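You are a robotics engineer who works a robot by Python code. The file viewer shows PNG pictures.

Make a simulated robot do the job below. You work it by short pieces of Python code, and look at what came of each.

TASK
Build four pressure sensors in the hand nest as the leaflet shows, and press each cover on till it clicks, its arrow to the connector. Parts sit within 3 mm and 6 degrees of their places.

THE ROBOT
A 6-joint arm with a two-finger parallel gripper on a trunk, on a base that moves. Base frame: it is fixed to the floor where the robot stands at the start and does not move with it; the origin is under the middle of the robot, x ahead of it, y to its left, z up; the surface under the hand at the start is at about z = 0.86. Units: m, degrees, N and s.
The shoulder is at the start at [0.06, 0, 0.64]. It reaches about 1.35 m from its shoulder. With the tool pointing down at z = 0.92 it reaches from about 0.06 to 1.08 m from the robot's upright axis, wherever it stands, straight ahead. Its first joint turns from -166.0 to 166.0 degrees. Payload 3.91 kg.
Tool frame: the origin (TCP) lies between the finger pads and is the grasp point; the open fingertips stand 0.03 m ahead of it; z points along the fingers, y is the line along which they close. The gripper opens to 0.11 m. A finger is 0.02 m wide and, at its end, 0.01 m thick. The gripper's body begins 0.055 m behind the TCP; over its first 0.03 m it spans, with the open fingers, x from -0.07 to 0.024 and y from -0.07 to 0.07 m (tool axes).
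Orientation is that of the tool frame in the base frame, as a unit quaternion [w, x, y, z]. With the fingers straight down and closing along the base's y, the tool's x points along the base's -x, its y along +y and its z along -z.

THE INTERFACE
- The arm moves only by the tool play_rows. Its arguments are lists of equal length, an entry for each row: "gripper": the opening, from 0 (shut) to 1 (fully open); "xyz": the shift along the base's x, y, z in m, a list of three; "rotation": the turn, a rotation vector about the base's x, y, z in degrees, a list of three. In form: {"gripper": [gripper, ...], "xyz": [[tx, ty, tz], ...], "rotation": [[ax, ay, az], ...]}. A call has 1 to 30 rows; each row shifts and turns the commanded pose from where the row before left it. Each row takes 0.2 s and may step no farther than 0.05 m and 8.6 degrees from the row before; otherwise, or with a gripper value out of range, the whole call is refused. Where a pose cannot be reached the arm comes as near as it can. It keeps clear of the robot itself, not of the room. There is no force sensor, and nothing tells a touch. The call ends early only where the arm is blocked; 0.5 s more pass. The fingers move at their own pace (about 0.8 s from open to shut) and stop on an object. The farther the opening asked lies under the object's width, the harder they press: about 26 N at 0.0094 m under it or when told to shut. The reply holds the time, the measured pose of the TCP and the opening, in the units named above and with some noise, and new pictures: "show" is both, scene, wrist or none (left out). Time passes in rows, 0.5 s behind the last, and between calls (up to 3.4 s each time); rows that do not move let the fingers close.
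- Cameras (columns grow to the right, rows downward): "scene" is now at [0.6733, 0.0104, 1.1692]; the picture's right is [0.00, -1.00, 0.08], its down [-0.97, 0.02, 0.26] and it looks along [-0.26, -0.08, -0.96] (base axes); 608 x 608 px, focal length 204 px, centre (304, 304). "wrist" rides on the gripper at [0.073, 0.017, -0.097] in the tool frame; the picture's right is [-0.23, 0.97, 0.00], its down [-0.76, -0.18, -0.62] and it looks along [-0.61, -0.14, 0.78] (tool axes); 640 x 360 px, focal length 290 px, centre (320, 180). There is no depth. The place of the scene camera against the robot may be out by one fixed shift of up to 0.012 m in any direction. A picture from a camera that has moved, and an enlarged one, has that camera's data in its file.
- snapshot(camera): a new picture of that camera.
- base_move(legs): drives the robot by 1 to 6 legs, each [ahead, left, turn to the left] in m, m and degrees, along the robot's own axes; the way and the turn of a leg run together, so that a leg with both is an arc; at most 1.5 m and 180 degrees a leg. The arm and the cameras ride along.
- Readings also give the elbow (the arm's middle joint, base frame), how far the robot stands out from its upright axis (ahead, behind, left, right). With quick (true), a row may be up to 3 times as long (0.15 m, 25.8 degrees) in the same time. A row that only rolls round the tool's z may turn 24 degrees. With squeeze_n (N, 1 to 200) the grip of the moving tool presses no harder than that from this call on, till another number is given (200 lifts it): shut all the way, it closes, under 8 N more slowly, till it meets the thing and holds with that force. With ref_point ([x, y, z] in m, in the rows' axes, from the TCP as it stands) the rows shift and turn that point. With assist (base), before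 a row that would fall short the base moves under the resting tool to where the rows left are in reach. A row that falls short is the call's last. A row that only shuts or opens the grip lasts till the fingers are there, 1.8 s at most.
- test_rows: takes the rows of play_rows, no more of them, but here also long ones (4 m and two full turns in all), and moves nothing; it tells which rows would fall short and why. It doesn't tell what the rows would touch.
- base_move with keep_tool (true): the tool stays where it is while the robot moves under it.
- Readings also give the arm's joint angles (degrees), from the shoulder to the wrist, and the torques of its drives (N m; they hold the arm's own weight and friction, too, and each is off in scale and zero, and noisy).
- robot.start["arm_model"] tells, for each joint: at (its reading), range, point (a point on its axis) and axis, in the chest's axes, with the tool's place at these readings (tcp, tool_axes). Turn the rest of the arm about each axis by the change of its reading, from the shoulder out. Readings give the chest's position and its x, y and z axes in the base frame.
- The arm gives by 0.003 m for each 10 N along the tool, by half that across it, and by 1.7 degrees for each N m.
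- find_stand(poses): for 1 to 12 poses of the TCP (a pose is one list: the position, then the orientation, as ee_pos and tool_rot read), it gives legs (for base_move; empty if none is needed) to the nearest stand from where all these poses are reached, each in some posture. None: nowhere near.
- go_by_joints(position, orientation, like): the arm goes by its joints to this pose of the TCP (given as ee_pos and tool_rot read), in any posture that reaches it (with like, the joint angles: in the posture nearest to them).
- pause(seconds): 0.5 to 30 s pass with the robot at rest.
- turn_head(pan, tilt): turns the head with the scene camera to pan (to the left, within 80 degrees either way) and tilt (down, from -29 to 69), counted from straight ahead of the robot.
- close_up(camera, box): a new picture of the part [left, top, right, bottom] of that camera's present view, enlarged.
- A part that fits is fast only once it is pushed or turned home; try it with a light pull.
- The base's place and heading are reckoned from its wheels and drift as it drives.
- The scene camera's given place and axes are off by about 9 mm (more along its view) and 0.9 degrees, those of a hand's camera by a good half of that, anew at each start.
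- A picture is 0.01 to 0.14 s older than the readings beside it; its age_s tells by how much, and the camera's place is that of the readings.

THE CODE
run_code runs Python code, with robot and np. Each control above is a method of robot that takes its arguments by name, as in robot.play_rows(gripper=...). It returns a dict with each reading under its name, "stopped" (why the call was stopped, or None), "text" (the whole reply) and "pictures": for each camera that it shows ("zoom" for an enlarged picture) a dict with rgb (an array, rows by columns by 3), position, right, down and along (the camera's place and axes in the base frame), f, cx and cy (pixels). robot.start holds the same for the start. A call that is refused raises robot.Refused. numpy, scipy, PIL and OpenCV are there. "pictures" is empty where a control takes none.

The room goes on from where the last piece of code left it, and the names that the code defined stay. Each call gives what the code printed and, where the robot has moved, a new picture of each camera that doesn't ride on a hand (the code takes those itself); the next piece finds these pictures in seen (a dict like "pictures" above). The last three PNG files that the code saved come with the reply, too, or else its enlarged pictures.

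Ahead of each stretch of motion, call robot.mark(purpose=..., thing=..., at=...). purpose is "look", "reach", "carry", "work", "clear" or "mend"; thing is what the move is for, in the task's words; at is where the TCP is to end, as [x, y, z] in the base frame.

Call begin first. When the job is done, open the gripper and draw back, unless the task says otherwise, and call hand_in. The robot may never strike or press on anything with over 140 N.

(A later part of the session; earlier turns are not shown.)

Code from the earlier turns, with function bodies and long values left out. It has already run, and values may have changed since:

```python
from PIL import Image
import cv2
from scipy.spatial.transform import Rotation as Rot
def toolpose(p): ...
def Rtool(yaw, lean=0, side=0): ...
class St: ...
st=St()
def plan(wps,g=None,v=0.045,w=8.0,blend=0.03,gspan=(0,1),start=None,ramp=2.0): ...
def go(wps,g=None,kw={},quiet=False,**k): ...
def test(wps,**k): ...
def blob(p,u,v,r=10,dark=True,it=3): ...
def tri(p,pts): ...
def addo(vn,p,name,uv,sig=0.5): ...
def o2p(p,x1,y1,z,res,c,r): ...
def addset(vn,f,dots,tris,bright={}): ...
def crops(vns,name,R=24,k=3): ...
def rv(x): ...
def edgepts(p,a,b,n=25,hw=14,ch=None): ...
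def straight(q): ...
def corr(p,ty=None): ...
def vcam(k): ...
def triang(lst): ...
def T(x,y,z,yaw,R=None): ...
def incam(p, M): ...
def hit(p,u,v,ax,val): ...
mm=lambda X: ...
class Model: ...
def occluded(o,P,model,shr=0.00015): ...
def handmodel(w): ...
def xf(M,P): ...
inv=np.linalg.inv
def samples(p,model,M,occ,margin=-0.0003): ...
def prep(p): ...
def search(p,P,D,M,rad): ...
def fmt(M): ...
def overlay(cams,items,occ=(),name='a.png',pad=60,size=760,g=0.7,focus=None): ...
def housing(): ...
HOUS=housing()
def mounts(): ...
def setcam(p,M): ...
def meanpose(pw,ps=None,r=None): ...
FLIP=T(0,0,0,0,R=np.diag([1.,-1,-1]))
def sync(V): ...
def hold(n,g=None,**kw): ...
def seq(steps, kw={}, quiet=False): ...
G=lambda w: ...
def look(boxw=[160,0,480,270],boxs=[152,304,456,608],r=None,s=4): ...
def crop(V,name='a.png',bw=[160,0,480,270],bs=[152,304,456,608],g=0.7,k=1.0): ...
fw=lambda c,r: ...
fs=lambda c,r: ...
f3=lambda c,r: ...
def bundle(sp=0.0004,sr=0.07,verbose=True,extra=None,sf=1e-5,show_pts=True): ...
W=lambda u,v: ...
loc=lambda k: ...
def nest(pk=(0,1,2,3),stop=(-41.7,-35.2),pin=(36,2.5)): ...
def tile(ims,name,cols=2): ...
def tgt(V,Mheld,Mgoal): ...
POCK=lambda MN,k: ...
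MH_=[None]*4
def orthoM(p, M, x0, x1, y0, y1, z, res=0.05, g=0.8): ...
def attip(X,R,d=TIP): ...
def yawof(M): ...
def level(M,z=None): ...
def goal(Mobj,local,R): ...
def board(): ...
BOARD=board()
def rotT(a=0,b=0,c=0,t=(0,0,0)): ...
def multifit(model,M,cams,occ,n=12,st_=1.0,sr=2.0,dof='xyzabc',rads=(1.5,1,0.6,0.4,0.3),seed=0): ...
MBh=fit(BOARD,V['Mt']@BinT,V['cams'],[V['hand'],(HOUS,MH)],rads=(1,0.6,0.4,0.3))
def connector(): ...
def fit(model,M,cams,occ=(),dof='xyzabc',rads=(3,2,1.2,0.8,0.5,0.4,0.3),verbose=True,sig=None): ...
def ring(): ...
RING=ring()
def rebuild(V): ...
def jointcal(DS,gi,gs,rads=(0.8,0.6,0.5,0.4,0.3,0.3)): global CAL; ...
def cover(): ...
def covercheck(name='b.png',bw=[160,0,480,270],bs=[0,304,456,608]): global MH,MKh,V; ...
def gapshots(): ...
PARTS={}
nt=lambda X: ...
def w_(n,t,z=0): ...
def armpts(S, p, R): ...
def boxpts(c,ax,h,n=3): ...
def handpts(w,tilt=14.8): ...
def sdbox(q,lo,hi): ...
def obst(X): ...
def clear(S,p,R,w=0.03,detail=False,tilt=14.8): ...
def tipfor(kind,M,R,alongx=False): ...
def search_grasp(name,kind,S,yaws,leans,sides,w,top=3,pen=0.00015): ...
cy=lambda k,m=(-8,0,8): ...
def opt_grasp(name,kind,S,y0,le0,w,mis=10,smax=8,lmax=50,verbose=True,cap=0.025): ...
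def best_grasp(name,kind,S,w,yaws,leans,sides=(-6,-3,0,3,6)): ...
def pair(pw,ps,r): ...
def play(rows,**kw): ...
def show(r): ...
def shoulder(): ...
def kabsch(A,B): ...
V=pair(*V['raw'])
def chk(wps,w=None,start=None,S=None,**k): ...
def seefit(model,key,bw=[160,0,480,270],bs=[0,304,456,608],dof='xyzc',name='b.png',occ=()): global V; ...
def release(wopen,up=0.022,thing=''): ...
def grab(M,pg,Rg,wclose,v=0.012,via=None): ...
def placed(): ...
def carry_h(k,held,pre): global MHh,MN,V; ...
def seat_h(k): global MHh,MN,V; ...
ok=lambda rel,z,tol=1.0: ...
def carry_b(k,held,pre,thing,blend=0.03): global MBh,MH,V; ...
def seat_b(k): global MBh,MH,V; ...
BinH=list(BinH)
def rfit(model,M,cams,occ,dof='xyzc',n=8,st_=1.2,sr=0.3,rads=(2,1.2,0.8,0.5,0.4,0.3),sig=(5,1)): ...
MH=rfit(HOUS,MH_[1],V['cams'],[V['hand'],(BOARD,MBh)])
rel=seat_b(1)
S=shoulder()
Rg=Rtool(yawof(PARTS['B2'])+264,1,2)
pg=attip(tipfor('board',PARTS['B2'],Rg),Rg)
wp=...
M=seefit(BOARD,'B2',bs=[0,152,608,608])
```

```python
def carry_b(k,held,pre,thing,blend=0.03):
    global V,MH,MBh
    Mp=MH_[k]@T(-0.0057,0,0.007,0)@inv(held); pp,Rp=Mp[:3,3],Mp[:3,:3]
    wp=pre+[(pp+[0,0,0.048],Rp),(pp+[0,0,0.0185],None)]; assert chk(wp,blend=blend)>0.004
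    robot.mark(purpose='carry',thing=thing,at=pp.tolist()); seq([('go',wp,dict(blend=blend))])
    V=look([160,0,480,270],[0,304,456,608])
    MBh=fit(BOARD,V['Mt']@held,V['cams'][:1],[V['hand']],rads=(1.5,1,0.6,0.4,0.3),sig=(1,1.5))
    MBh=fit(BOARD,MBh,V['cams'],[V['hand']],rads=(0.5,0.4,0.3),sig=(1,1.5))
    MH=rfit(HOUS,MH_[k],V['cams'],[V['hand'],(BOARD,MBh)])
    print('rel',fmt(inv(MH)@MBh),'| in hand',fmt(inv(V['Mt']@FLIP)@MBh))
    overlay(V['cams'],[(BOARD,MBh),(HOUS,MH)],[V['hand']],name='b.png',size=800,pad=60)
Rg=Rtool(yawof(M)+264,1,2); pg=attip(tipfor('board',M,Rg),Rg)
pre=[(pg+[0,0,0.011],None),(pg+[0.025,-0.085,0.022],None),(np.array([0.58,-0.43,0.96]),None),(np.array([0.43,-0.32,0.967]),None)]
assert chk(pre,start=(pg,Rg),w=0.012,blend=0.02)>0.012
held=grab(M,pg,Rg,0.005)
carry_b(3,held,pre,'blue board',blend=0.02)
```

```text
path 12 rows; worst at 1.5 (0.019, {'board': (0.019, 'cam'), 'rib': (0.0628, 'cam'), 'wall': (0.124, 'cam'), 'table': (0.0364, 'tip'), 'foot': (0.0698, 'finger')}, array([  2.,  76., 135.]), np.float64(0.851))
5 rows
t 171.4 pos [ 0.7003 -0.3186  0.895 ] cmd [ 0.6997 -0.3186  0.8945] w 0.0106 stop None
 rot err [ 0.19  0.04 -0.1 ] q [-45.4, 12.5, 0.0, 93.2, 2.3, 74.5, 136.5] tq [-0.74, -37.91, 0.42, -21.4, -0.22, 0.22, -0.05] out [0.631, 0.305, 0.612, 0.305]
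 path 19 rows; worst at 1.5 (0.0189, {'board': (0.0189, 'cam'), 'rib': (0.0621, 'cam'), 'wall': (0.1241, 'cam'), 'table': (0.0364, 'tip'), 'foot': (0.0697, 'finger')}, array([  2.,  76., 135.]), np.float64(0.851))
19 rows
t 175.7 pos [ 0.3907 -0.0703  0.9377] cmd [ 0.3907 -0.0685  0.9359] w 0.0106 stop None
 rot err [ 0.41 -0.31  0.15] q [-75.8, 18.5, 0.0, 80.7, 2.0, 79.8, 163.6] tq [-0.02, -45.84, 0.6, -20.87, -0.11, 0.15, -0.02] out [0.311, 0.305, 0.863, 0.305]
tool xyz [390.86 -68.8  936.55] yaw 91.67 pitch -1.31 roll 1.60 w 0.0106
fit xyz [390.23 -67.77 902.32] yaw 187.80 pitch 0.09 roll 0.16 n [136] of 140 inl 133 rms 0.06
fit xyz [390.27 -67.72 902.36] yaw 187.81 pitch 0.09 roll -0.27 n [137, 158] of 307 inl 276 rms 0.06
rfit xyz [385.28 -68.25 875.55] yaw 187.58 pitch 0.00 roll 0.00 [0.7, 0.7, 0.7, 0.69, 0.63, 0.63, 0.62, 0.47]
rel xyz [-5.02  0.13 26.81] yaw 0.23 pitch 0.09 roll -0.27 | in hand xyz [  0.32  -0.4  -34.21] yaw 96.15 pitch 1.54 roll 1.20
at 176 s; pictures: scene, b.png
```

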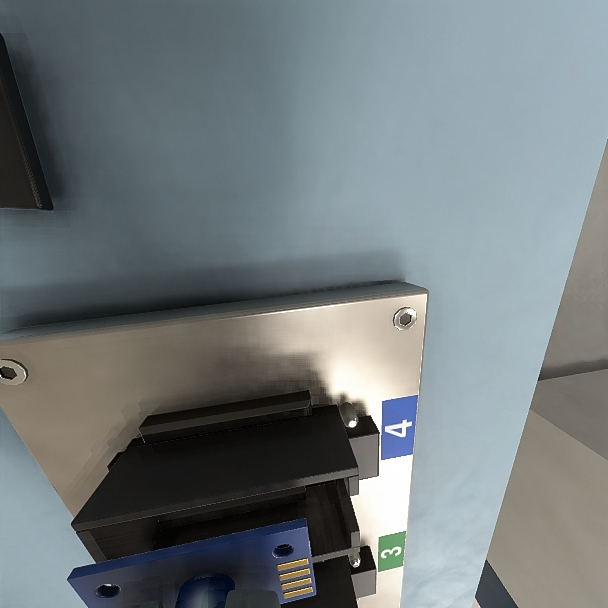

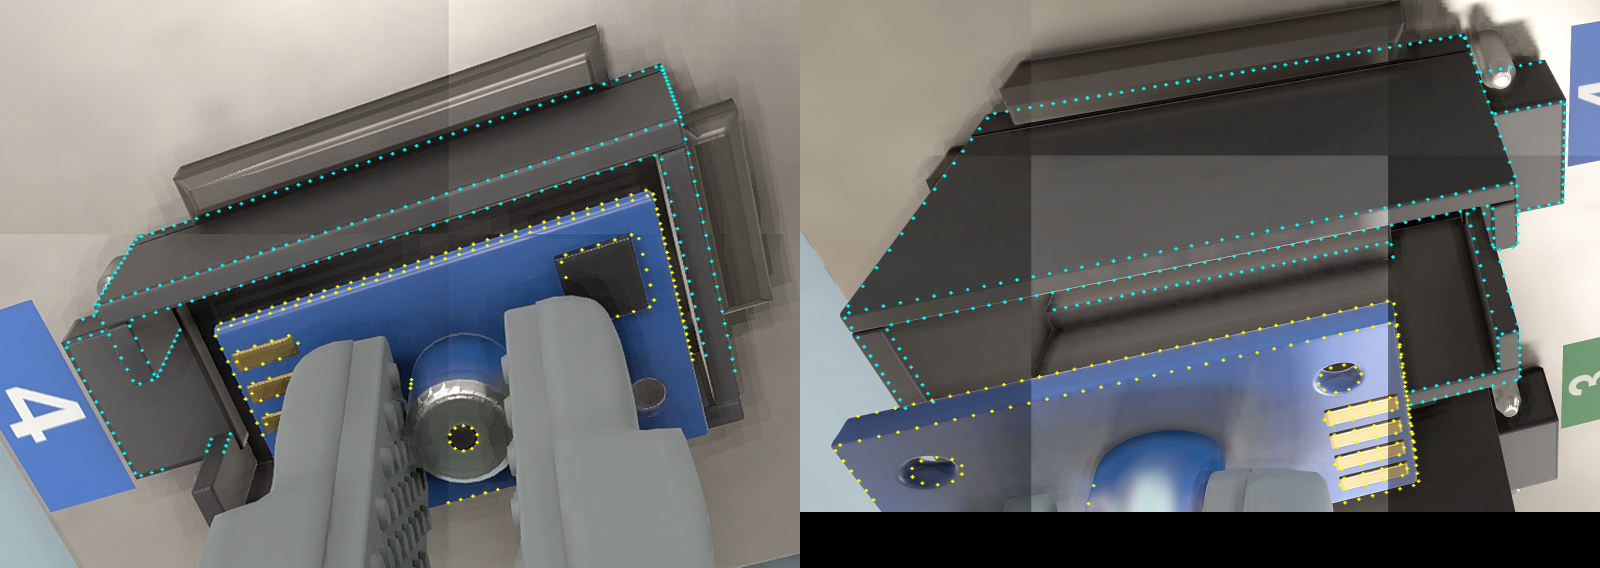

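```python
rel=seat_b(3); print(ok(rel,7.1,0.8))
S=shoulder()
search_grasp('R4','ring',S,range(180,370,5),range(-50,41,5),(-4,-2,0,2,4),0.03,top=8,pen=0.00005)
search_grasp('C4','conn',S,[yawof(PARTS['C4'])+90+d for d in range(-10,5,2)],range(-45,-14,5),range(0,8),0.03,top=5,pen=0.00005)
search_grasp('C3','conn',S,[yawof(PARTS['C3'])+d for d in range(-10,3,2)],range(-52,-38,2),range(0,9),0.029,top=5,pen=0.00005);
```

```text
10 rows
t 177.8 pos [ 0.3908 -0.0689  0.918 ] cmd [ 0.3916 -0.0684  0.9159] w 0.0106 stop None
 rot err [ 0.29  0.11 -0.33] q [-75.7, 18.7, 0.0, 82.4, 2.1, 77.9, 163.9] tq [-0.56, -44.41, -0.18, -19.65, -0.23, 0.08, -0.07] out [0.312, 0.305, 0.863, 0.305]
tool xyz [391.24 -68.83 917.68] yaw 91.08 pitch -1.20 roll 1.69 w 0.0106
fit xyz [384.52 -68.21 876.74] yaw 187.65 pitch 0.00 roll 0.00 n [229] of 230 inl 210 rms 0.08
fit xyz [390.6  -67.83 883.56] yaw 187.60 pitch -0.07 roll 0.12 n [57] of 58 inl 52 rms 0.05
rel xyz [-6.08  0.43  6.83] yaw 359.96 pitch -0.07 roll 0.12 | in hand xyz [  0.3   -0.38 -34.13] yaw 96.52 pitch 1.47 roll 1.50
True
R4 yaw 190 (rel 190) lean -50 side 0 (0.0125, {'board': (0.0243, 'wrist'), 'rib': (0.0953, 'body'), 'wall': (0.0125, 'head'), 'table': (0.0126, 'cam'), 'foot': (0.0282, 'cam')}, array([-54.,  34.,  74.]), np.float64(0.791))
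R4 yaw 185 (rel 185) lean -50 side -2 (0.0128, {'board': (0.0146, 'wrist'), 'rib': (0.0875, 'cam'), 'wall': (0.0129, 'head'), 'table': (0.0128, 'cam'), 'foot': (0.0205, 'cam')}, array([-55.,  37.,  80.]), np.float64(0.796))
R4 yaw 190 (rel 190) lean -50 side -2 (0.0124, {'board': (0.0297, 'wrist'), 'rib': (0.0978, 'body'), 'wall': (0.0124, 'head'), 'table': (0.0128, 'cam'), 'foot': (0.0298, 'cam')}, array([-53.,  32.,  75.]), np.float64(0.788))
R4 yaw 185 (rel 185) lean -50 side -4 (0.0129, {'board': (0.02, 'wrist'), 'rib': (0.0887, 'cam'), 'wall': (0.0132, 'head'), 'table': (0.0129, 'cam'), 'foot': (0.022, 'cam')}, array([-55.,  35.,  81.]), np.float64(0.793))
R4 yaw 190 (rel 190) lean -50 side -4 (0.0124, {'board': (0.0352, 'wrist'), 'rib': (0.0999, 'body'), 'wall': (0.0124, 'head'), 'table': (0.0129, 'cam'), 'foot': (0.0313, 'cam')}, array([-53.,  31.,  75.]), np.float64(0.785))
R4 yaw 190 (rel 190) lean -50 side 2 (0.0116, {'board': (0.0188, 'wrist'), 'rib': (0.0927, 'body'), 'wall': (0.0127, 'head'), 'table': (0.0116, 'cam'), 'foot': (0.0267, 'cam')}, array([-55.,  35.,  73.]), np.float64(0.794))
R4 yaw 195 (rel 195) lean -50 side 0 (0.0094, {'board': (0.0394, 'wrist'), 'rib': (0.103, 'body'), 'wall': (0.0094, 'head'), 'table': (0.0126, 'cam'), 'foot': (0.0389, 'cam')}, array([-51.,  29.,  68.]), np.float64(0.784))
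R4 yaw 185 (rel 185) lean -50 side 0 (0.0092, {'board': (0.0092, 'wrist'), 'rib': (0.0864, 'cam'), 'wall': (0.0127, 'head'), 'table': (0.0126, 'cam'), 'foot': (0.019, 'cam')}, array([-56.,  38.,  79.]), np.float64(0.799))
C4 yaw 283 (rel 80) lean -25 side 7 (0.0184, {'board': (0.0207, 'fore'), 'rib': (0.0233, 'body'), 'wall': (0.0187, 'body'), 'table': (0.0184, 'finger'), 'foot': (0.0196, 'finger')}, array([ 21.,  59., -69.]), np.float64(0.935))
C4 yaw 283 (rel 80) lean -25 side 6 (0.0174, {'board': (0.0219, 'fore'), 'rib': (0.0237, 'body'), 'wall': (0.0174, 'body'), 'table': (0.019, 'finger'), 'foot': (0.0202, 'finger')}, array([ 21.,  60., -69.]), np.float64(0.938))
C4 yaw 283 (rel 80) lean -30 side 7 (0.0173, {'board': (0.0369, 'fore'), 'rib': (0.0267, 'head'), 'wall': (0.0177, 'body'), 'table': (0.0173, 'finger'), 'foot': (0.019, 'finger')}, array([ 27.,  57., -74.]), np.float64(0.924))
C4 yaw 285 (rel 82) lean -25 side 7 (0.017, {'board': (0.0226, 'fore'), 'rib': (0.0257, 'body'), 'wall': (0.017, 'body'), 'table': (0.0184, 'finger'), 'foot': (0.0201, 'finger')}, array([ 22.,  60., -71.]), np.float64(0.937))
C4 yaw 283 (rel 80) lean -25 side 5 (0.0161, {'board': (0.0233, 'fore'), 'rib': (0.0241, 'body'), 'wall': (0.0161, 'body'), 'table': (0.0196, 'finger'), 'foot': (0.0208, 'finger')}, array([ 22.,  61., -69.]), np.float64(0.941))
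C3 yaw 273 (rel 350) lean -48 side 5 (0.0104, {'board': (0.0138, 'fore'), 'rib': (0.011, 'body'), 'wall': (0.0104, 'body'), 'table': (0.0136, 'finger'), 'foot': (0.0135, 'cam')}, array([ 47.,  44., -77.]), np.float64(0.93))
C3 yaw 273 (rel 350) lean -48 side 4 (0.0094, {'board': (0.0152, 'fore'), 'rib': (0.0122, 'body'), 'wall': (0.0094, 'body'), 'table': (0.0142, 'finger'), 'foot': (0.0142, 'cam')}, array([ 47.,  45., -76.]), np.float64(0.932))
C3 yaw 273 (rel 350) lean -50 side 4 (0.0095, {'board': (0.0202, 'fore'), 'rib': (0.012, 'body'), 'wall': (0.0095, 'body'), 'table': (0.0104, 'cam'), 'foot': (0.0097, 'cam')}, array([ 51.,  44., -79.]), np.float64(0.926))
C3 yaw 273 (rel 350) lean -46 side 4 (0.0093, {'board': (0.0101, 'fore'), 'rib': (0.0121, 'body'), 'wall': (0.0093, 'body'), 'table': (0.0148, 'finger'), 'foot': (0.0188, 'cam')}, array([ 44.,  46., -73.]), np.float64(0.937))
C3 yaw 273 (rel 350) lean -48 side 6 (0.0098, {'board': (0.0126, 'fore'), 'rib': (0.0098, 'body'), 'wall': (0.0112, 'body'), 'table': (0.0129, 'finger'), 'foot': (0.0127, 'cam')}, array([ 47.,  44., -78.]), np.float64(0.928))
at 178 s; pictures: scene, a.png
```

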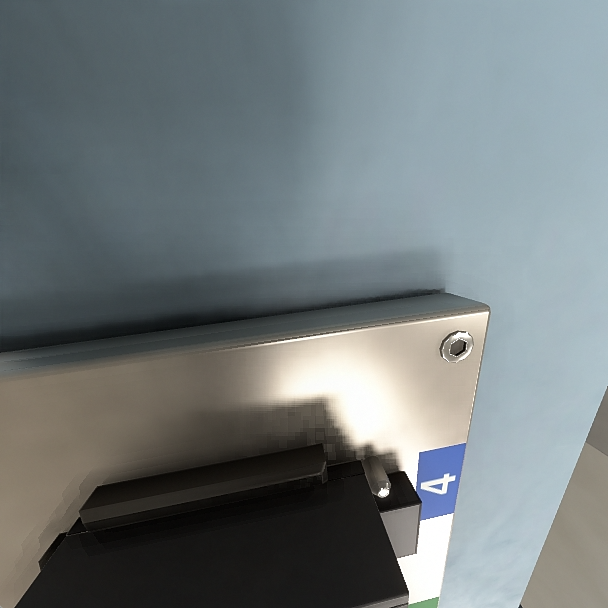

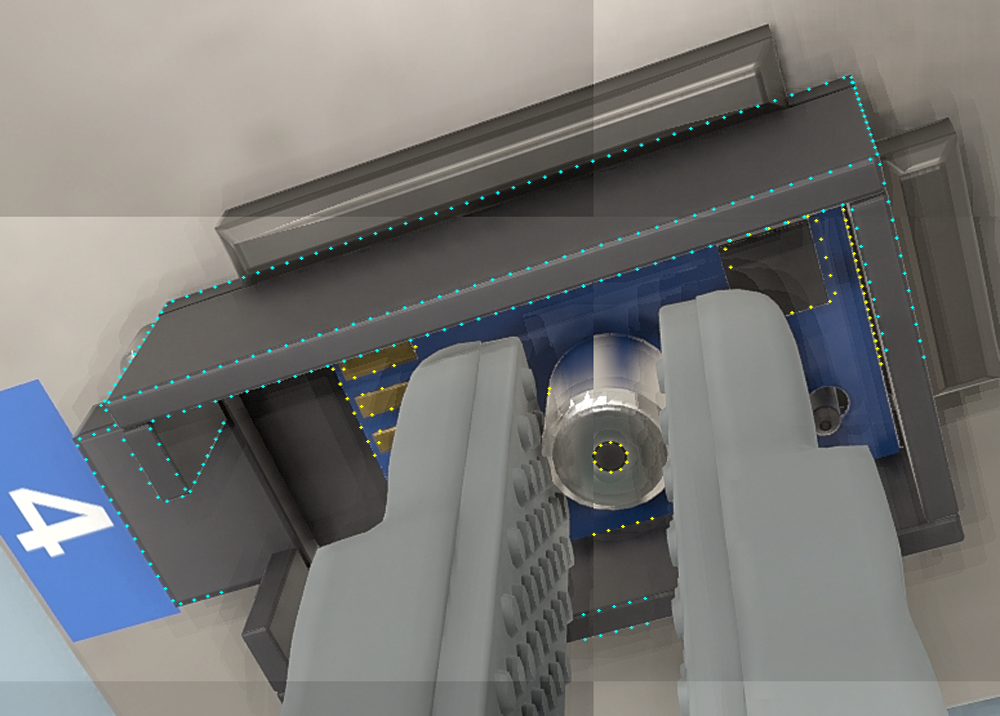

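```python
Rg=Rtool(191,-48,-1); pg=attip(tipfor('ring',PARTS['R4'],Rg),Rg)
sync(V); p0=st.p+[0,0,0.024]
wp=[(p0+[0,-0.015,0.018],Rtool(98)),(np.array([0.44,-0.33,0.975]),Rtool(150,-10)),(np.array([0.62,-0.44,0.96]),Rtool(188,-35)),(pg+[-0.05,-0.05,0.045],Rg),(pg-Rg[:,2]*0.02,None)]
print(clear(S,pg,Rg,0.032,True))
assert chk(wp,blend=0.04,w=0.032,start=(p0,st.R))>0.012
release(0.0175,0.024,'blue board')
robot.mark(purpose='reach',thing='seal ring',at=pg.tolist())
r=seq([('go',wp,dict(g=G(0.032),blend=0.04))]); M=seefit(RING,'R4',bw=[0,0,640,270],bs=[0,304,608,608],dof='xyz'); VJ=V
Image.fromarray(cv2.resize(V['cams'][0]['rgb'],(1280,720),interpolation=cv2.INTER_AREA)[::-1,::-1]).save('a.png')
```

```text
(0.0089, {'board': (0.0302, 'wrist'), 'rib': (0.0983, 'body'), 'wall': (0.0089, 'head'), 'table': (0.0159, 'finger'), 'foot': (0.0343, 'cam')}, array([-49.,  33.,  69.]), np.float64(0.794))
 path 21 rows; worst at 21.0 (0.0237, {'board': (0.0318, 'wrist'), 'rib': (0.0983, 'body'), 'wall': (0.0237, 'head'), 'table': (0.0293, 'finger'), 'foot': (0.0438, 'cam')}, array([-48.,  34.,  68.]), np.float64(0.79))
21 rows
t 184.2 pos [ 0.8225 -0.3102  0.9013] cmd [ 0.8231 -0.3105  0.9028] w 0.032 stop None
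 rot err [-0.43 -0.17 -0.  ] q [-46.4, 10.9, 0.0, 102.1, -48.7, 34.5, 68.8] tq [0.18, -37.71, -0.21, -21.23, -0.81, -0.23, -0.06] out [0.727, 0.305, 0.575, 0.305]
tool xyz [ 822.98 -309.39  901.32] yaw 190.40 pitch 48.13 roll -0.88 w 0.032
fit xyz [ 852.44 -303.13  860.37] yaw 0.00 pitch 0.00 roll 0.00 n [81, 75] of 156 inl 135 rms 0.09
moved [-0.93  0.86 -0.33]
at 184 s; pictures: scene, b.png, a.png
```

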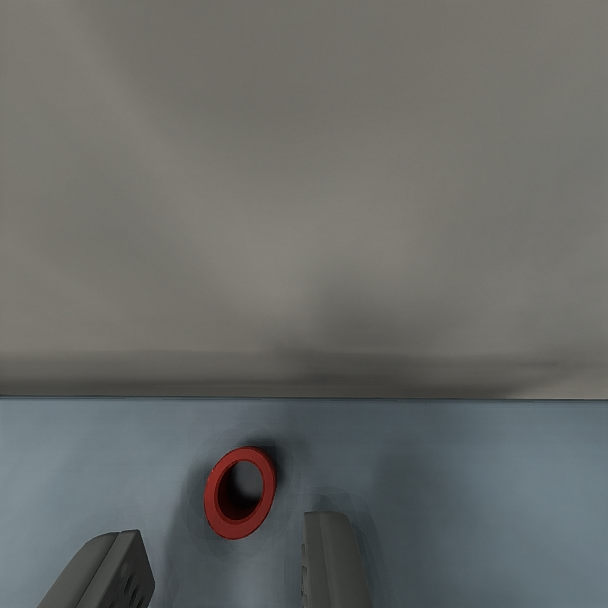

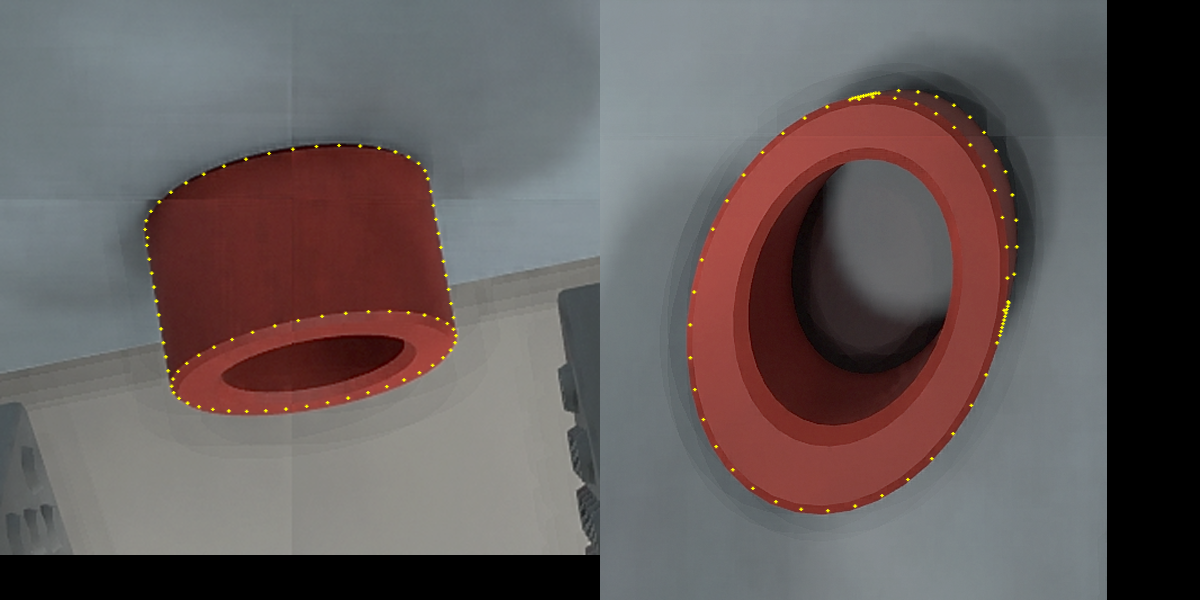

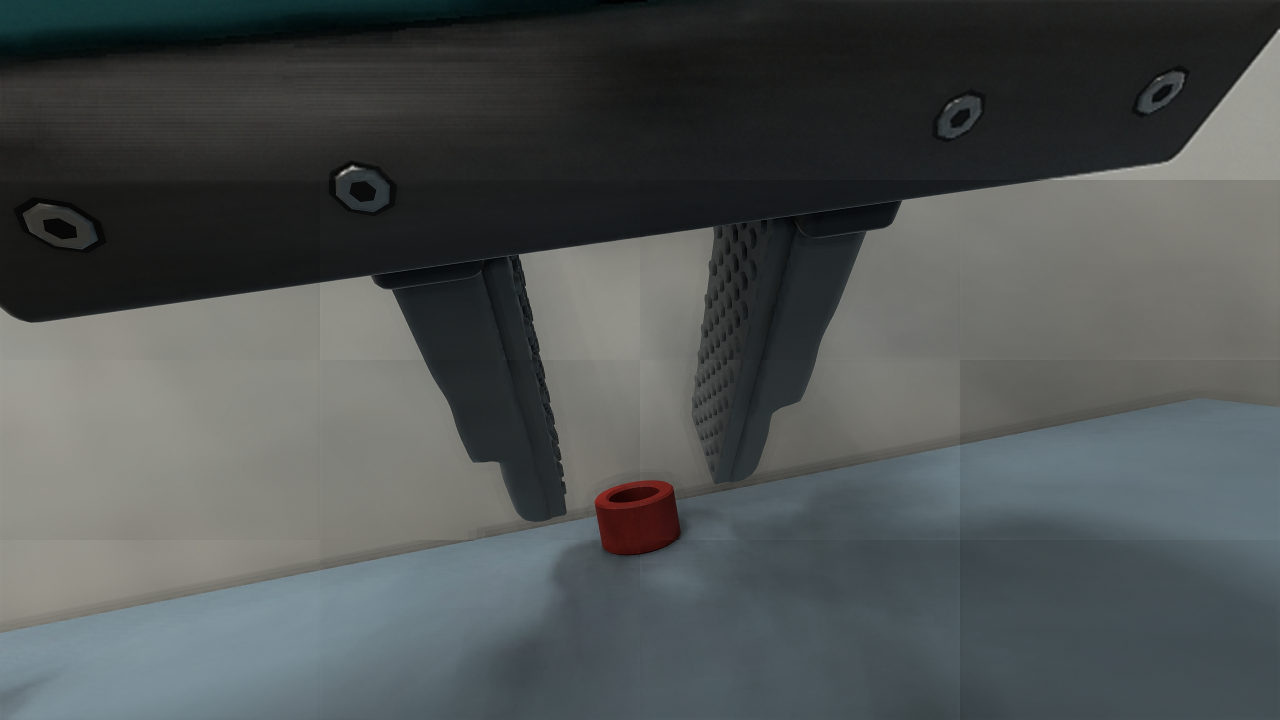

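```python
import inspect,time
M=PARTS['R4']; pg=attip(tipfor('ring',M,Rg),Rg); print(fmt(M),pg,st.p,clear(shoulder(),pg,Rg,0.032,True))
overlay(V['cams'],[(RING,M)],[V['hand']],name='b.png',pad=200,size=700)
```

```text
xyz [ 852.44 -303.13  860.37] yaw 0.00 pitch 0.00 roll 0.00 [ 0.83671216 -0.30661724  0.88913142] [ 0.82309658 -0.31053809  0.90284117] (0.0097, {'board': (0.0291, 'wrist'), 'rib': (0.0973, 'body'), 'wall': (0.0097, 'head'), 'table': (0.0156, 'finger'), 'foot': (0.0333, 'cam')}, array([-49.,  33.,  69.]), np.float64(0.794))
at 184 s; pictures: b.png
```

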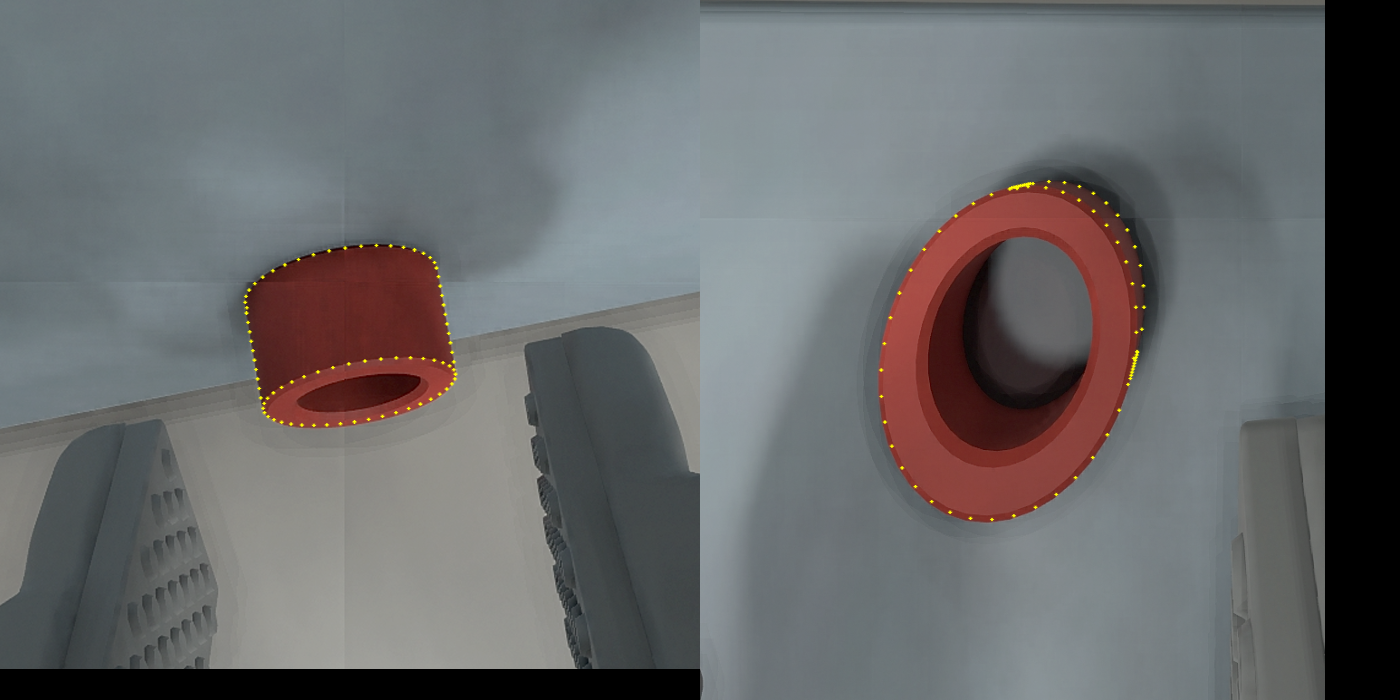

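```python
robot.mark(purpose='reach',thing='seal ring',at=pg.tolist())
held=grab(M,pg,Rg,0.013,via=[])
print(st.r['width'])
V=look([160,0,480,270],[0,304,456,608])
MRh=fit(RING,M,V['cams'],[V['hand']],dof='xyzab',sig=(2,2),rads=(1.5,1,0.6,0.4,0.3))
overlay(V['cams'],[(RING,MRh)],[V['hand']],name='b.png',pad=200,size=700)
```

```text
5 rows
t 185.7 pos [ 0.8372 -0.3087  0.889 ] cmd [ 0.8367 -0.3066  0.8891] w 0.0192 stop None
 rot err [-0.04  0.02 -0.08] q [-45.6, 12.3, 0.0, 101.7, -48.9, 33.1, 69.1] tq [-0.05, -38.54, -0.04, -20.74, -0.76, -0.28, 0.05] out [0.742, 0.305, 0.576, 0.305]
0.0192
tool xyz [ 837.15 -307.73  887.82] yaw 189.94 pitch 47.95 roll -1.52 w 0.0192
fit xyz [ 852.95 -304.21  860.24] yaw 360.00 pitch -1.41 roll -0.20 n [42, 30] of 80 inl 66 rms 0.08
at 186 s; pictures: scene, b.png
```

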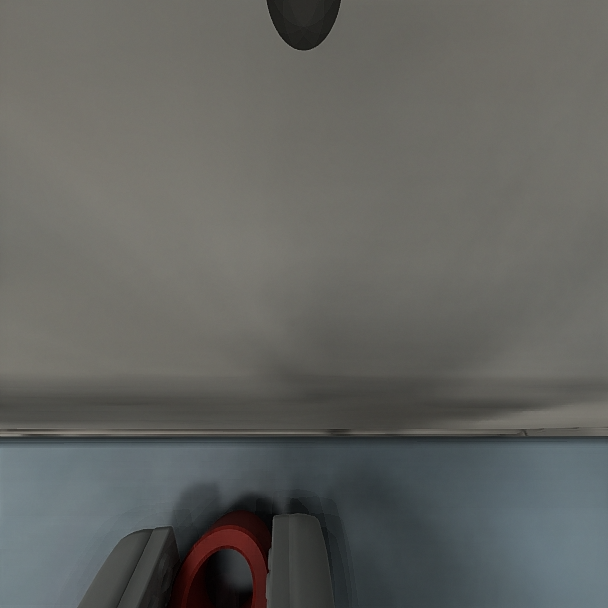

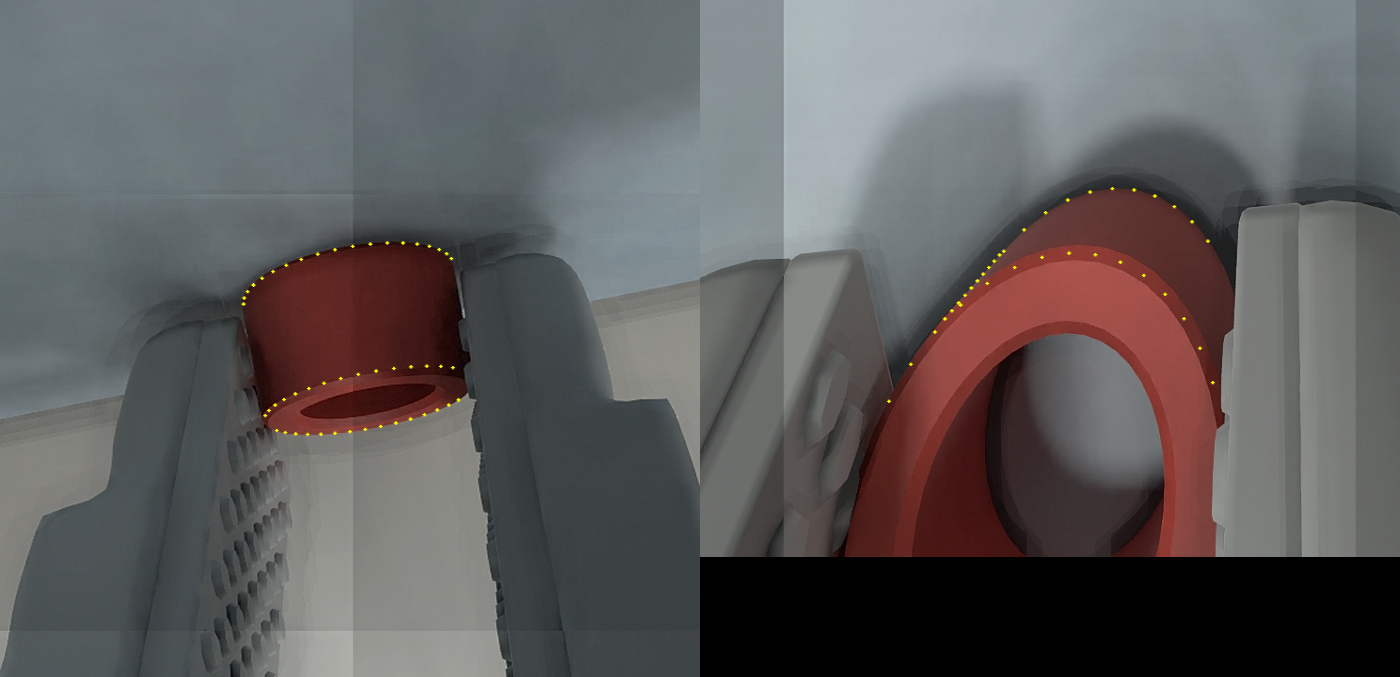

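```python
sync(V)
MRl=level(MRh); RinT=inv(V['Mt'])@T(*MRl[:3,3],yawof(V['Mt']@FLIP)); print(fmt(inv(V['Mt']@FLIP)@MRl))
MH=MH_[3]; print(fmt(MH)); 
Mg=MH@T(-0.006,0,0.0086+0.017,90); Mtool=Mg@inv(RinT); ph,Rp=Mtool[:3,3],Mtool[:3,:3]; print(ph,fmt(Mtool@FLIP))
Rm_=Rtool(215,-48,0)
wps=[(st.p+[-0.004,-0.001,0.006],st.R),(pg-Rg[:,2]*0.02+[-0.004,0,0.004],Rg),(pg+[-0.05,-0.05,0.045],Rg),((0.62,-0.44,0.96),Rg),((0.46,-0.30,0.975),Rtool(235,-48,0)),(ph+[0,-0.02,0.03],Rp),(ph,Rp)]
chk(wps,w=0.02,blend=0.02)
rows=plan(wps,blend=0.02)[0]; print(len(rows['xyz']))
print(robot.test_rows(**{k:v[:30] for k,v in rows.items()})['text'])
```

```text
xyz [  9.65   0.07 -30.49] yaw 163.77 pitch 46.60 roll -12.98
xyz [384.06 -68.76 875.86] yaw 187.46 pitch 0.00 roll 0.00
[ 0.39283937 -0.08392107  0.92904255] xyz [392.84 -83.92 929.04] yaw 277.46 pitch 47.95 roll -1.52
 path 21 rows; worst at 0.0 (0.0093, {'board': (0.0306, 'wrist'), 'rib': (0.0986, 'body'), 'wall': (0.0093, 'head'), 'table': (0.0144, 'finger'), 'foot': (0.0335, 'cam')}, array([-49.,  33.,  69.]), np.float64(0.793))
21
every row is in reach
at 186 s; pictures: scene
```

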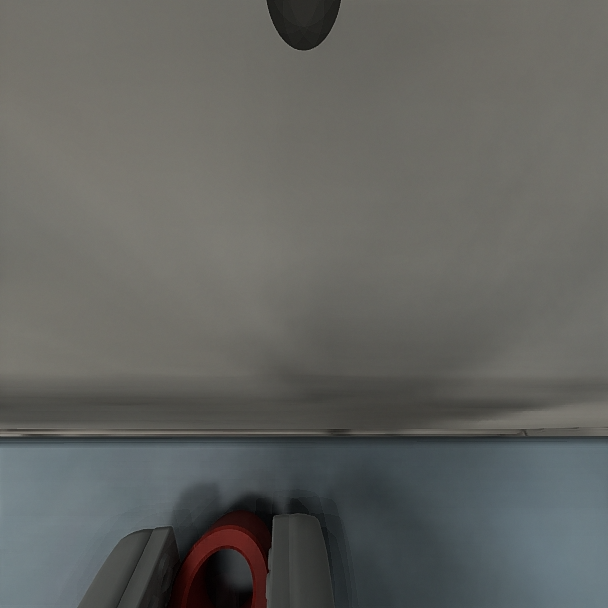

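```python
def prof(wps,w=None,start=None,S=None,**k):
    B=plan(wps,start=start,**k)[4]; S=shoulder() if S is None else S
    for i,b in enumerate(B):
        c=clear(S,b[:3],Rot.from_quat(b[3:]).as_matrix(),st.g*0.1103 if w is None else w,True)
        print(i,b[:3].round(3),{k:(round(v[0]*1e3),v[1]) for k,v in c[1].items()} if c[0]!=-1 else c,c[2] if c[0]!=-1 else '')
prof(wps,w=0.02,blend=0.02,ramp=3)
if chk(wps,w=0.02,blend=0.02,ramp=3)>0.008:
    robot.mark(purpose='carry',thing='seal ring',at=ph.tolist())
    seq([('go',wps,dict(blend=0.02,ramp=3))])
    V=look([160,0,480,270],[0,304,456,608])
    MRh=fit(RING,V['Mt']@RinT,V['cams'],[V['hand']],dof='xyzab',sig=(1,2),rads=(1.5,1,0.6,0.4,0.3))
    MH=rfit(HOUS,MH_[3],V['cams'],[V['hand'],(RING,MRh),(BOARD,MH_[3]@BinH[3])],dof='xyzc')
    print('rel',fmt(inv(MH)@MRh))
    overlay(V['cams'],[(RING,MRh),(HOUS,MH),(BOARD,MH@BinH[3])],[V['hand']],name='b.png',pad=60,size=800)
```

```text
0 [ 0.837 -0.308  0.888] {'board': (31, 'wrist'), 'rib': (99, 'body'), 'wall': (9, 'head'), 'table': (14, 'finger'), 'foot': (34, 'cam')} [-49.  33.  69.]
1 [ 0.833 -0.308  0.892] {'board': (30, 'wrist'), 'rib': (98, 'body'), 'wall': (13, 'head'), 'table': (19, 'finger'), 'foot': (36, 'cam')} [-48.  33.  69.]
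2 [ 0.82  -0.312  0.905] {'board': (34, 'wrist'), 'rib': (99, 'body'), 'wall': (28, 'head'), 'table': (32, 'finger'), 'foot': (46, 'cam')} [-48.  34.  68.]
3 [ 0.801 -0.336  0.922] {'board': (46, 'cam'), 'rib': (118, 'body'), 'wall': (49, 'head'), 'table': (48, 'finger'), 'foot': (72, 'cam')} [-47.  35.  67.]
4 [ 0.773 -0.363  0.936] {'board': (59, 'body'), 'rib': (140, 'body'), 'wall': (80, 'head'), 'table': (63, 'finger'), 'foot': (96, 'cam')} [-46.  35.  66.]
5 [ 0.736 -0.382  0.942] {'board': (69, 'body'), 'rib': (151, 'body'), 'wall': (120, 'head'), 'table': (69, 'finger'), 'foot': (109, 'cam')} [-47.  37.  67.]
6 [ 0.698 -0.401  0.948] {'board': (82, 'body'), 'rib': (163, 'body'), 'wall': (160, 'head'), 'table': (74, 'finger'), 'foot': (126, 'cam')} [-47.  38.  68.]
7 [ 0.66  -0.42   0.954] {'board': (104, 'body'), 'rib': (182, 'body'), 'wall': (200, 'head'), 'table': (80, 'finger'), 'foot': (144, 'finger')} [-47.  40.  69.]
8 [ 0.623 -0.436  0.959] {'board': (132, 'head'), 'rib': (204, 'body'), 'wall': (238, 'head'), 'table': (86, 'finger'), 'foot': (154, 'finger')} [-47.  42.  70.]
9 [ 0.594 -0.417  0.962] {'board': (115, 'tip'), 'rib': (191, 'head'), 'wall': (261, 'head'), 'table': (89, 'finger'), 'foot': (138, 'finger')} [-45.  39.  65.]
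10 [ 0.567 -0.393  0.965] {'board': (96, 'tip'), 'rib': (170, 'head'), 'wall': (281, 'head'), 'table': (92, 'finger'), 'foot': (127, 'finger')} [-42.  37.  59.]
11 [ 0.539 -0.369  0.968] {'board': (91, 'tip'), 'rib': (152, 'tip'), 'wall': (303, 'head'), 'table': (94, 'finger'), 'foot': (126, 'tip')} [-38.  34.  52.]
12 [ 0.512 -0.345  0.97 ] {'board': (98, 'tip'), 'rib': (143, 'tip'), 'wall': (326, 'head'), 'table': (97, 'finger'), 'foot': (131, 'tip')} [-33.  31.  45.]
13 [ 0.484 -0.321  0.973] {'board': (106, 'tip'), 'rib': (145, 'tip'), 'wall': (350, 'head'), 'table': (100, 'finger'), 'foot': (136, 'tip')} [-27.  29.  35.]
14 [ 0.459 -0.296  0.974] {'board': (123, 'tip'), 'rib': (141, 'tip'), 'wall': (372, 'head'), 'table': (102, 'finger'), 'foot': (143, 'finger')} [-19.  27.  25.]
15 [ 0.447 -0.262  0.972] {'board': (127, 'tip'), 'rib': (132, 'tip'), 'wall': (381, 'head'), 'table': (99, 'finger'), 'foot': (142, 'finger')} [-7. 25. 10.]
16 [ 0.435 -0.228  0.969] {'board': (129, 'tip'), 'rib': (132, 'tip'), 'wall': (391, 'head'), 'table': (96, 'finger'), 'foot': (142, 'finger')} [ 6. 24. -7.]
17 [ 0.423 -0.193  0.966] {'board': (132, 'tip'), 'rib': (141, 'tip'), 'wall': (401, 'head'), 'table': (93, 'finger'), 'foot': (142, 'finger')} [ 19.  25. -24.]
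18 [ 0.412 -0.159  0.964] {'board': (136, 'tip'), 'rib': (146, 'body'), 'wall': (408, 'body'), 'table': (90, 'finger'), 'foot': (143, 'finger')} [ 29.  28. -38.]
19 [ 0.4   -0.125  0.961] {'board': (138, 'body'), 'rib': (147, 'body'), 'wall': (410, 'body'), 'table': (87, 'finger'), 'foot': (144, 'finger')} [ 37.  32. -49.]
20 [ 0.393 -0.099  0.951] {'board': (130, 'body'), 'rib': (151, 'body'), 'wall': (410, 'body'), 'table': (77, 'finger'), 'foot': (139, 'finger')} [ 41.  34. -56.]
21 [ 0.393 -0.088  0.935] {'board': (120, 'body'), 'rib': (147, 'body'), 'wall': (409, 'body'), 'table': (61, 'finger'), 'foot': (127, 'body')} [ 43.  33. -57.]
22 [ 0.393 -0.084  0.929] {'board': (117, 'body'), 'rib': (146, 'body'), 'wall': (408, 'body'), 'table': (56, 'finger'), 'foot': (122, 'body')} [ 43.  32. -58.]
 path 22 rows; worst at 0.0 (0.0093, {'board': (0.0306, 'wrist'), 'rib': (0.0986, 'body'), 'wall': (0.0093, 'head'), 'table': (0.0144, 'finger'), 'foot': (0.0335, 'cam')}, array([-49.,  33.,  69.]), np.float64(0.793))
22 rows
t 190.5 pos [ 0.3928 -0.0844  0.9311] cmd [ 0.3928 -0.0839  0.929 ] w 0.0192 stop None
 rot err [-0.21  0.08 -0.1 ] q [-70.4, 5.8, 0.0, 105.2, 42.8, 32.4, -57.2] tq [-0.34, -32.29, 0.15, -21.64, 0.39, -0.43, -0.05] out [0.348, 0.305, 0.795, 0.305]
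tool xyz [392.38 -83.8  930.81] yaw 277.18 pitch 47.84 roll -1.86 w 0.0192
fit xyz [389.54 -68.28 903.74] yaw 277.43 pitch 0.69 roll -0.12 n [27, 31] of 84 inl 52 rms 0.05
rfit xyz [384.94 -68.94 875.41] yaw 187.76 pitch 0.00 roll 0.00 [0.77, 0.77, 0.77, 0.77, 0.77, 0.48, 0.46, 0.45]
rel xyz [-4.65 -0.03 28.33] yaw 89.67 pitch 0.69 roll -0.12
at 190 s; pictures: scene, b.png
```

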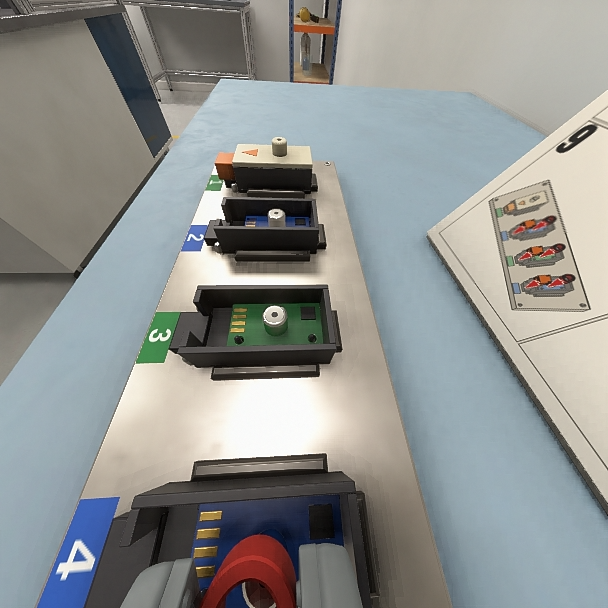

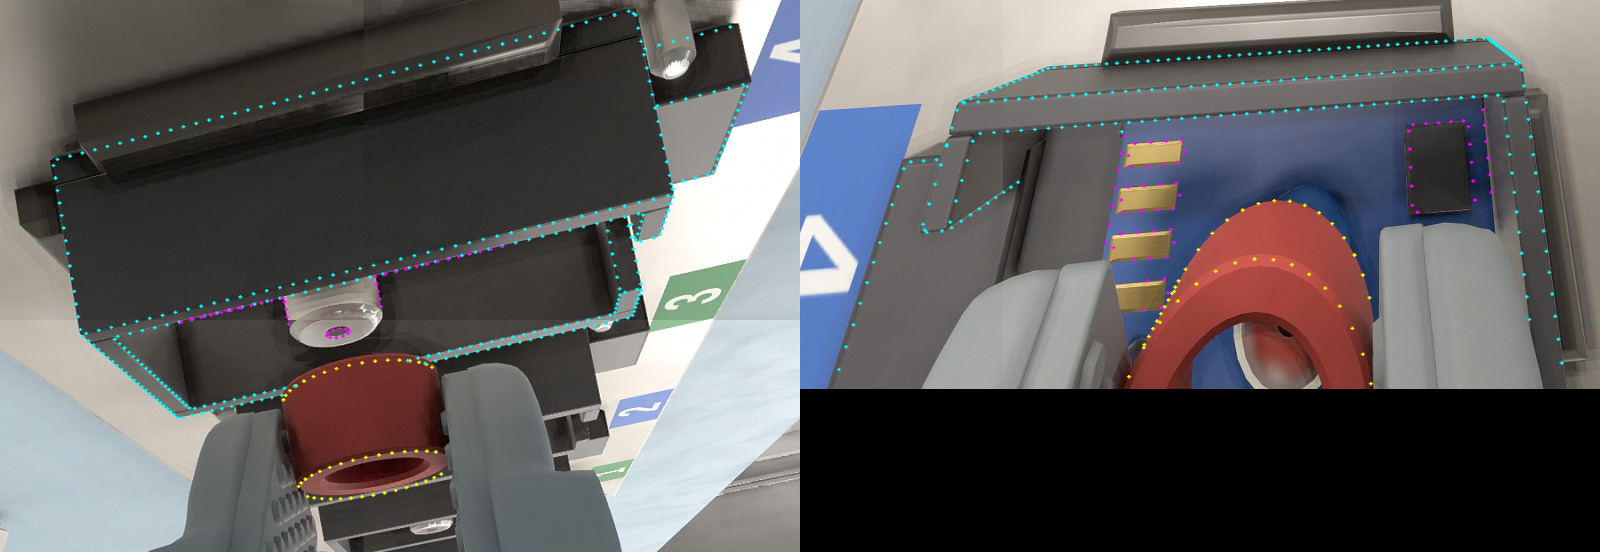

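```python
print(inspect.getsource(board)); print(fmt(BinH[3]))
MB=fit(BOARD,MH@BinH[3],V['cams'],[V['hand'],(RING,MRh),(HOUS,MH)],dof='xyc',sig=(1,1),rads=(1.2,0.8,0.5,0.3))
print('board in housing',fmt(inv(MH)@MB)); print('ring rel board',fmt(inv(MB)@MRh))
overlay(V['cams'],[(RING,MRh),(HOUS,MH),(BOARD,MB)],[V['hand']],name='b.png',pad=10,size=800,focus=[0,2])
```

```text
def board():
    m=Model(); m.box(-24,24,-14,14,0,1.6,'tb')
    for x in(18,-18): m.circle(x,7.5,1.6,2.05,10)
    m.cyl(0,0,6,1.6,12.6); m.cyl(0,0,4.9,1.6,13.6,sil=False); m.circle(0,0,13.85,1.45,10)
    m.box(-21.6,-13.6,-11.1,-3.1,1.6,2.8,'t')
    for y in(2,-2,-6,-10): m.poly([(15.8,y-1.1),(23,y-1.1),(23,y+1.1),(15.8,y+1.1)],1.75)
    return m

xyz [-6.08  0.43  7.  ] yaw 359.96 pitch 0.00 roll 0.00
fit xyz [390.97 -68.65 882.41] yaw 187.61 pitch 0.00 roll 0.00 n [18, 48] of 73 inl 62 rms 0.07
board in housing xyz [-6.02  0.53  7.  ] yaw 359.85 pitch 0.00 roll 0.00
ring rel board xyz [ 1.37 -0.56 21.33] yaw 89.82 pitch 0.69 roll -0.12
at 190 s; pictures: b.png
```

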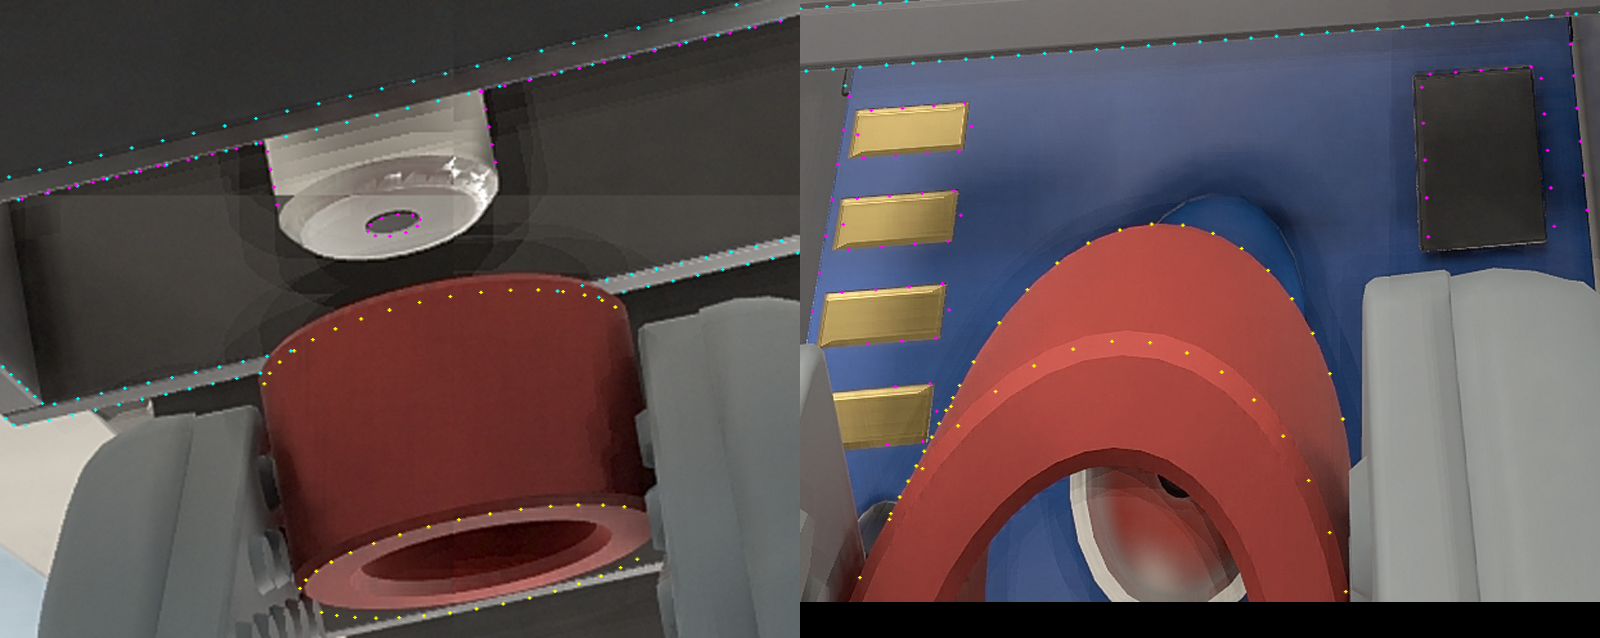

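```python
print('pred',fmt(inv(MB)@V['Mt']@RinT))
MR2=multifit(RING,V['Mt']@RinT,V['cams'],[V['hand']],n=8,st_=0.4,sr=0.7,dof='xyzab',rads=(0.6,0.4,0.3))
print('ring rel board',fmt(inv(MB)@MR2))
overlay(V['cams'],[(RING,MR2),(HOUS,MH),(BOARD,MB)],[V['hand']],name='b.png',pad=10,size=800,focus=[0,2])
```

```text
pred xyz [ 1.41 -0.93 20.79] yaw 89.82 pitch -0.11 roll -0.23
  0.90 xyz [389.42 -68.61 902.86] yaw 277.44 pitch -0.53 roll -0.56
  0.88 xyz [389.42 -68.62 902.86] yaw 277.44 pitch -0.53 roll -0.57
  0.79 xyz [389.5  -68.43 903.49] yaw 277.44 pitch -0.54 roll -0.47
ring rel board xyz [ 1.53 -0.25 20.45] yaw 89.82 pitch -0.53 roll -0.56
at 190 s; pictures: b.png
```

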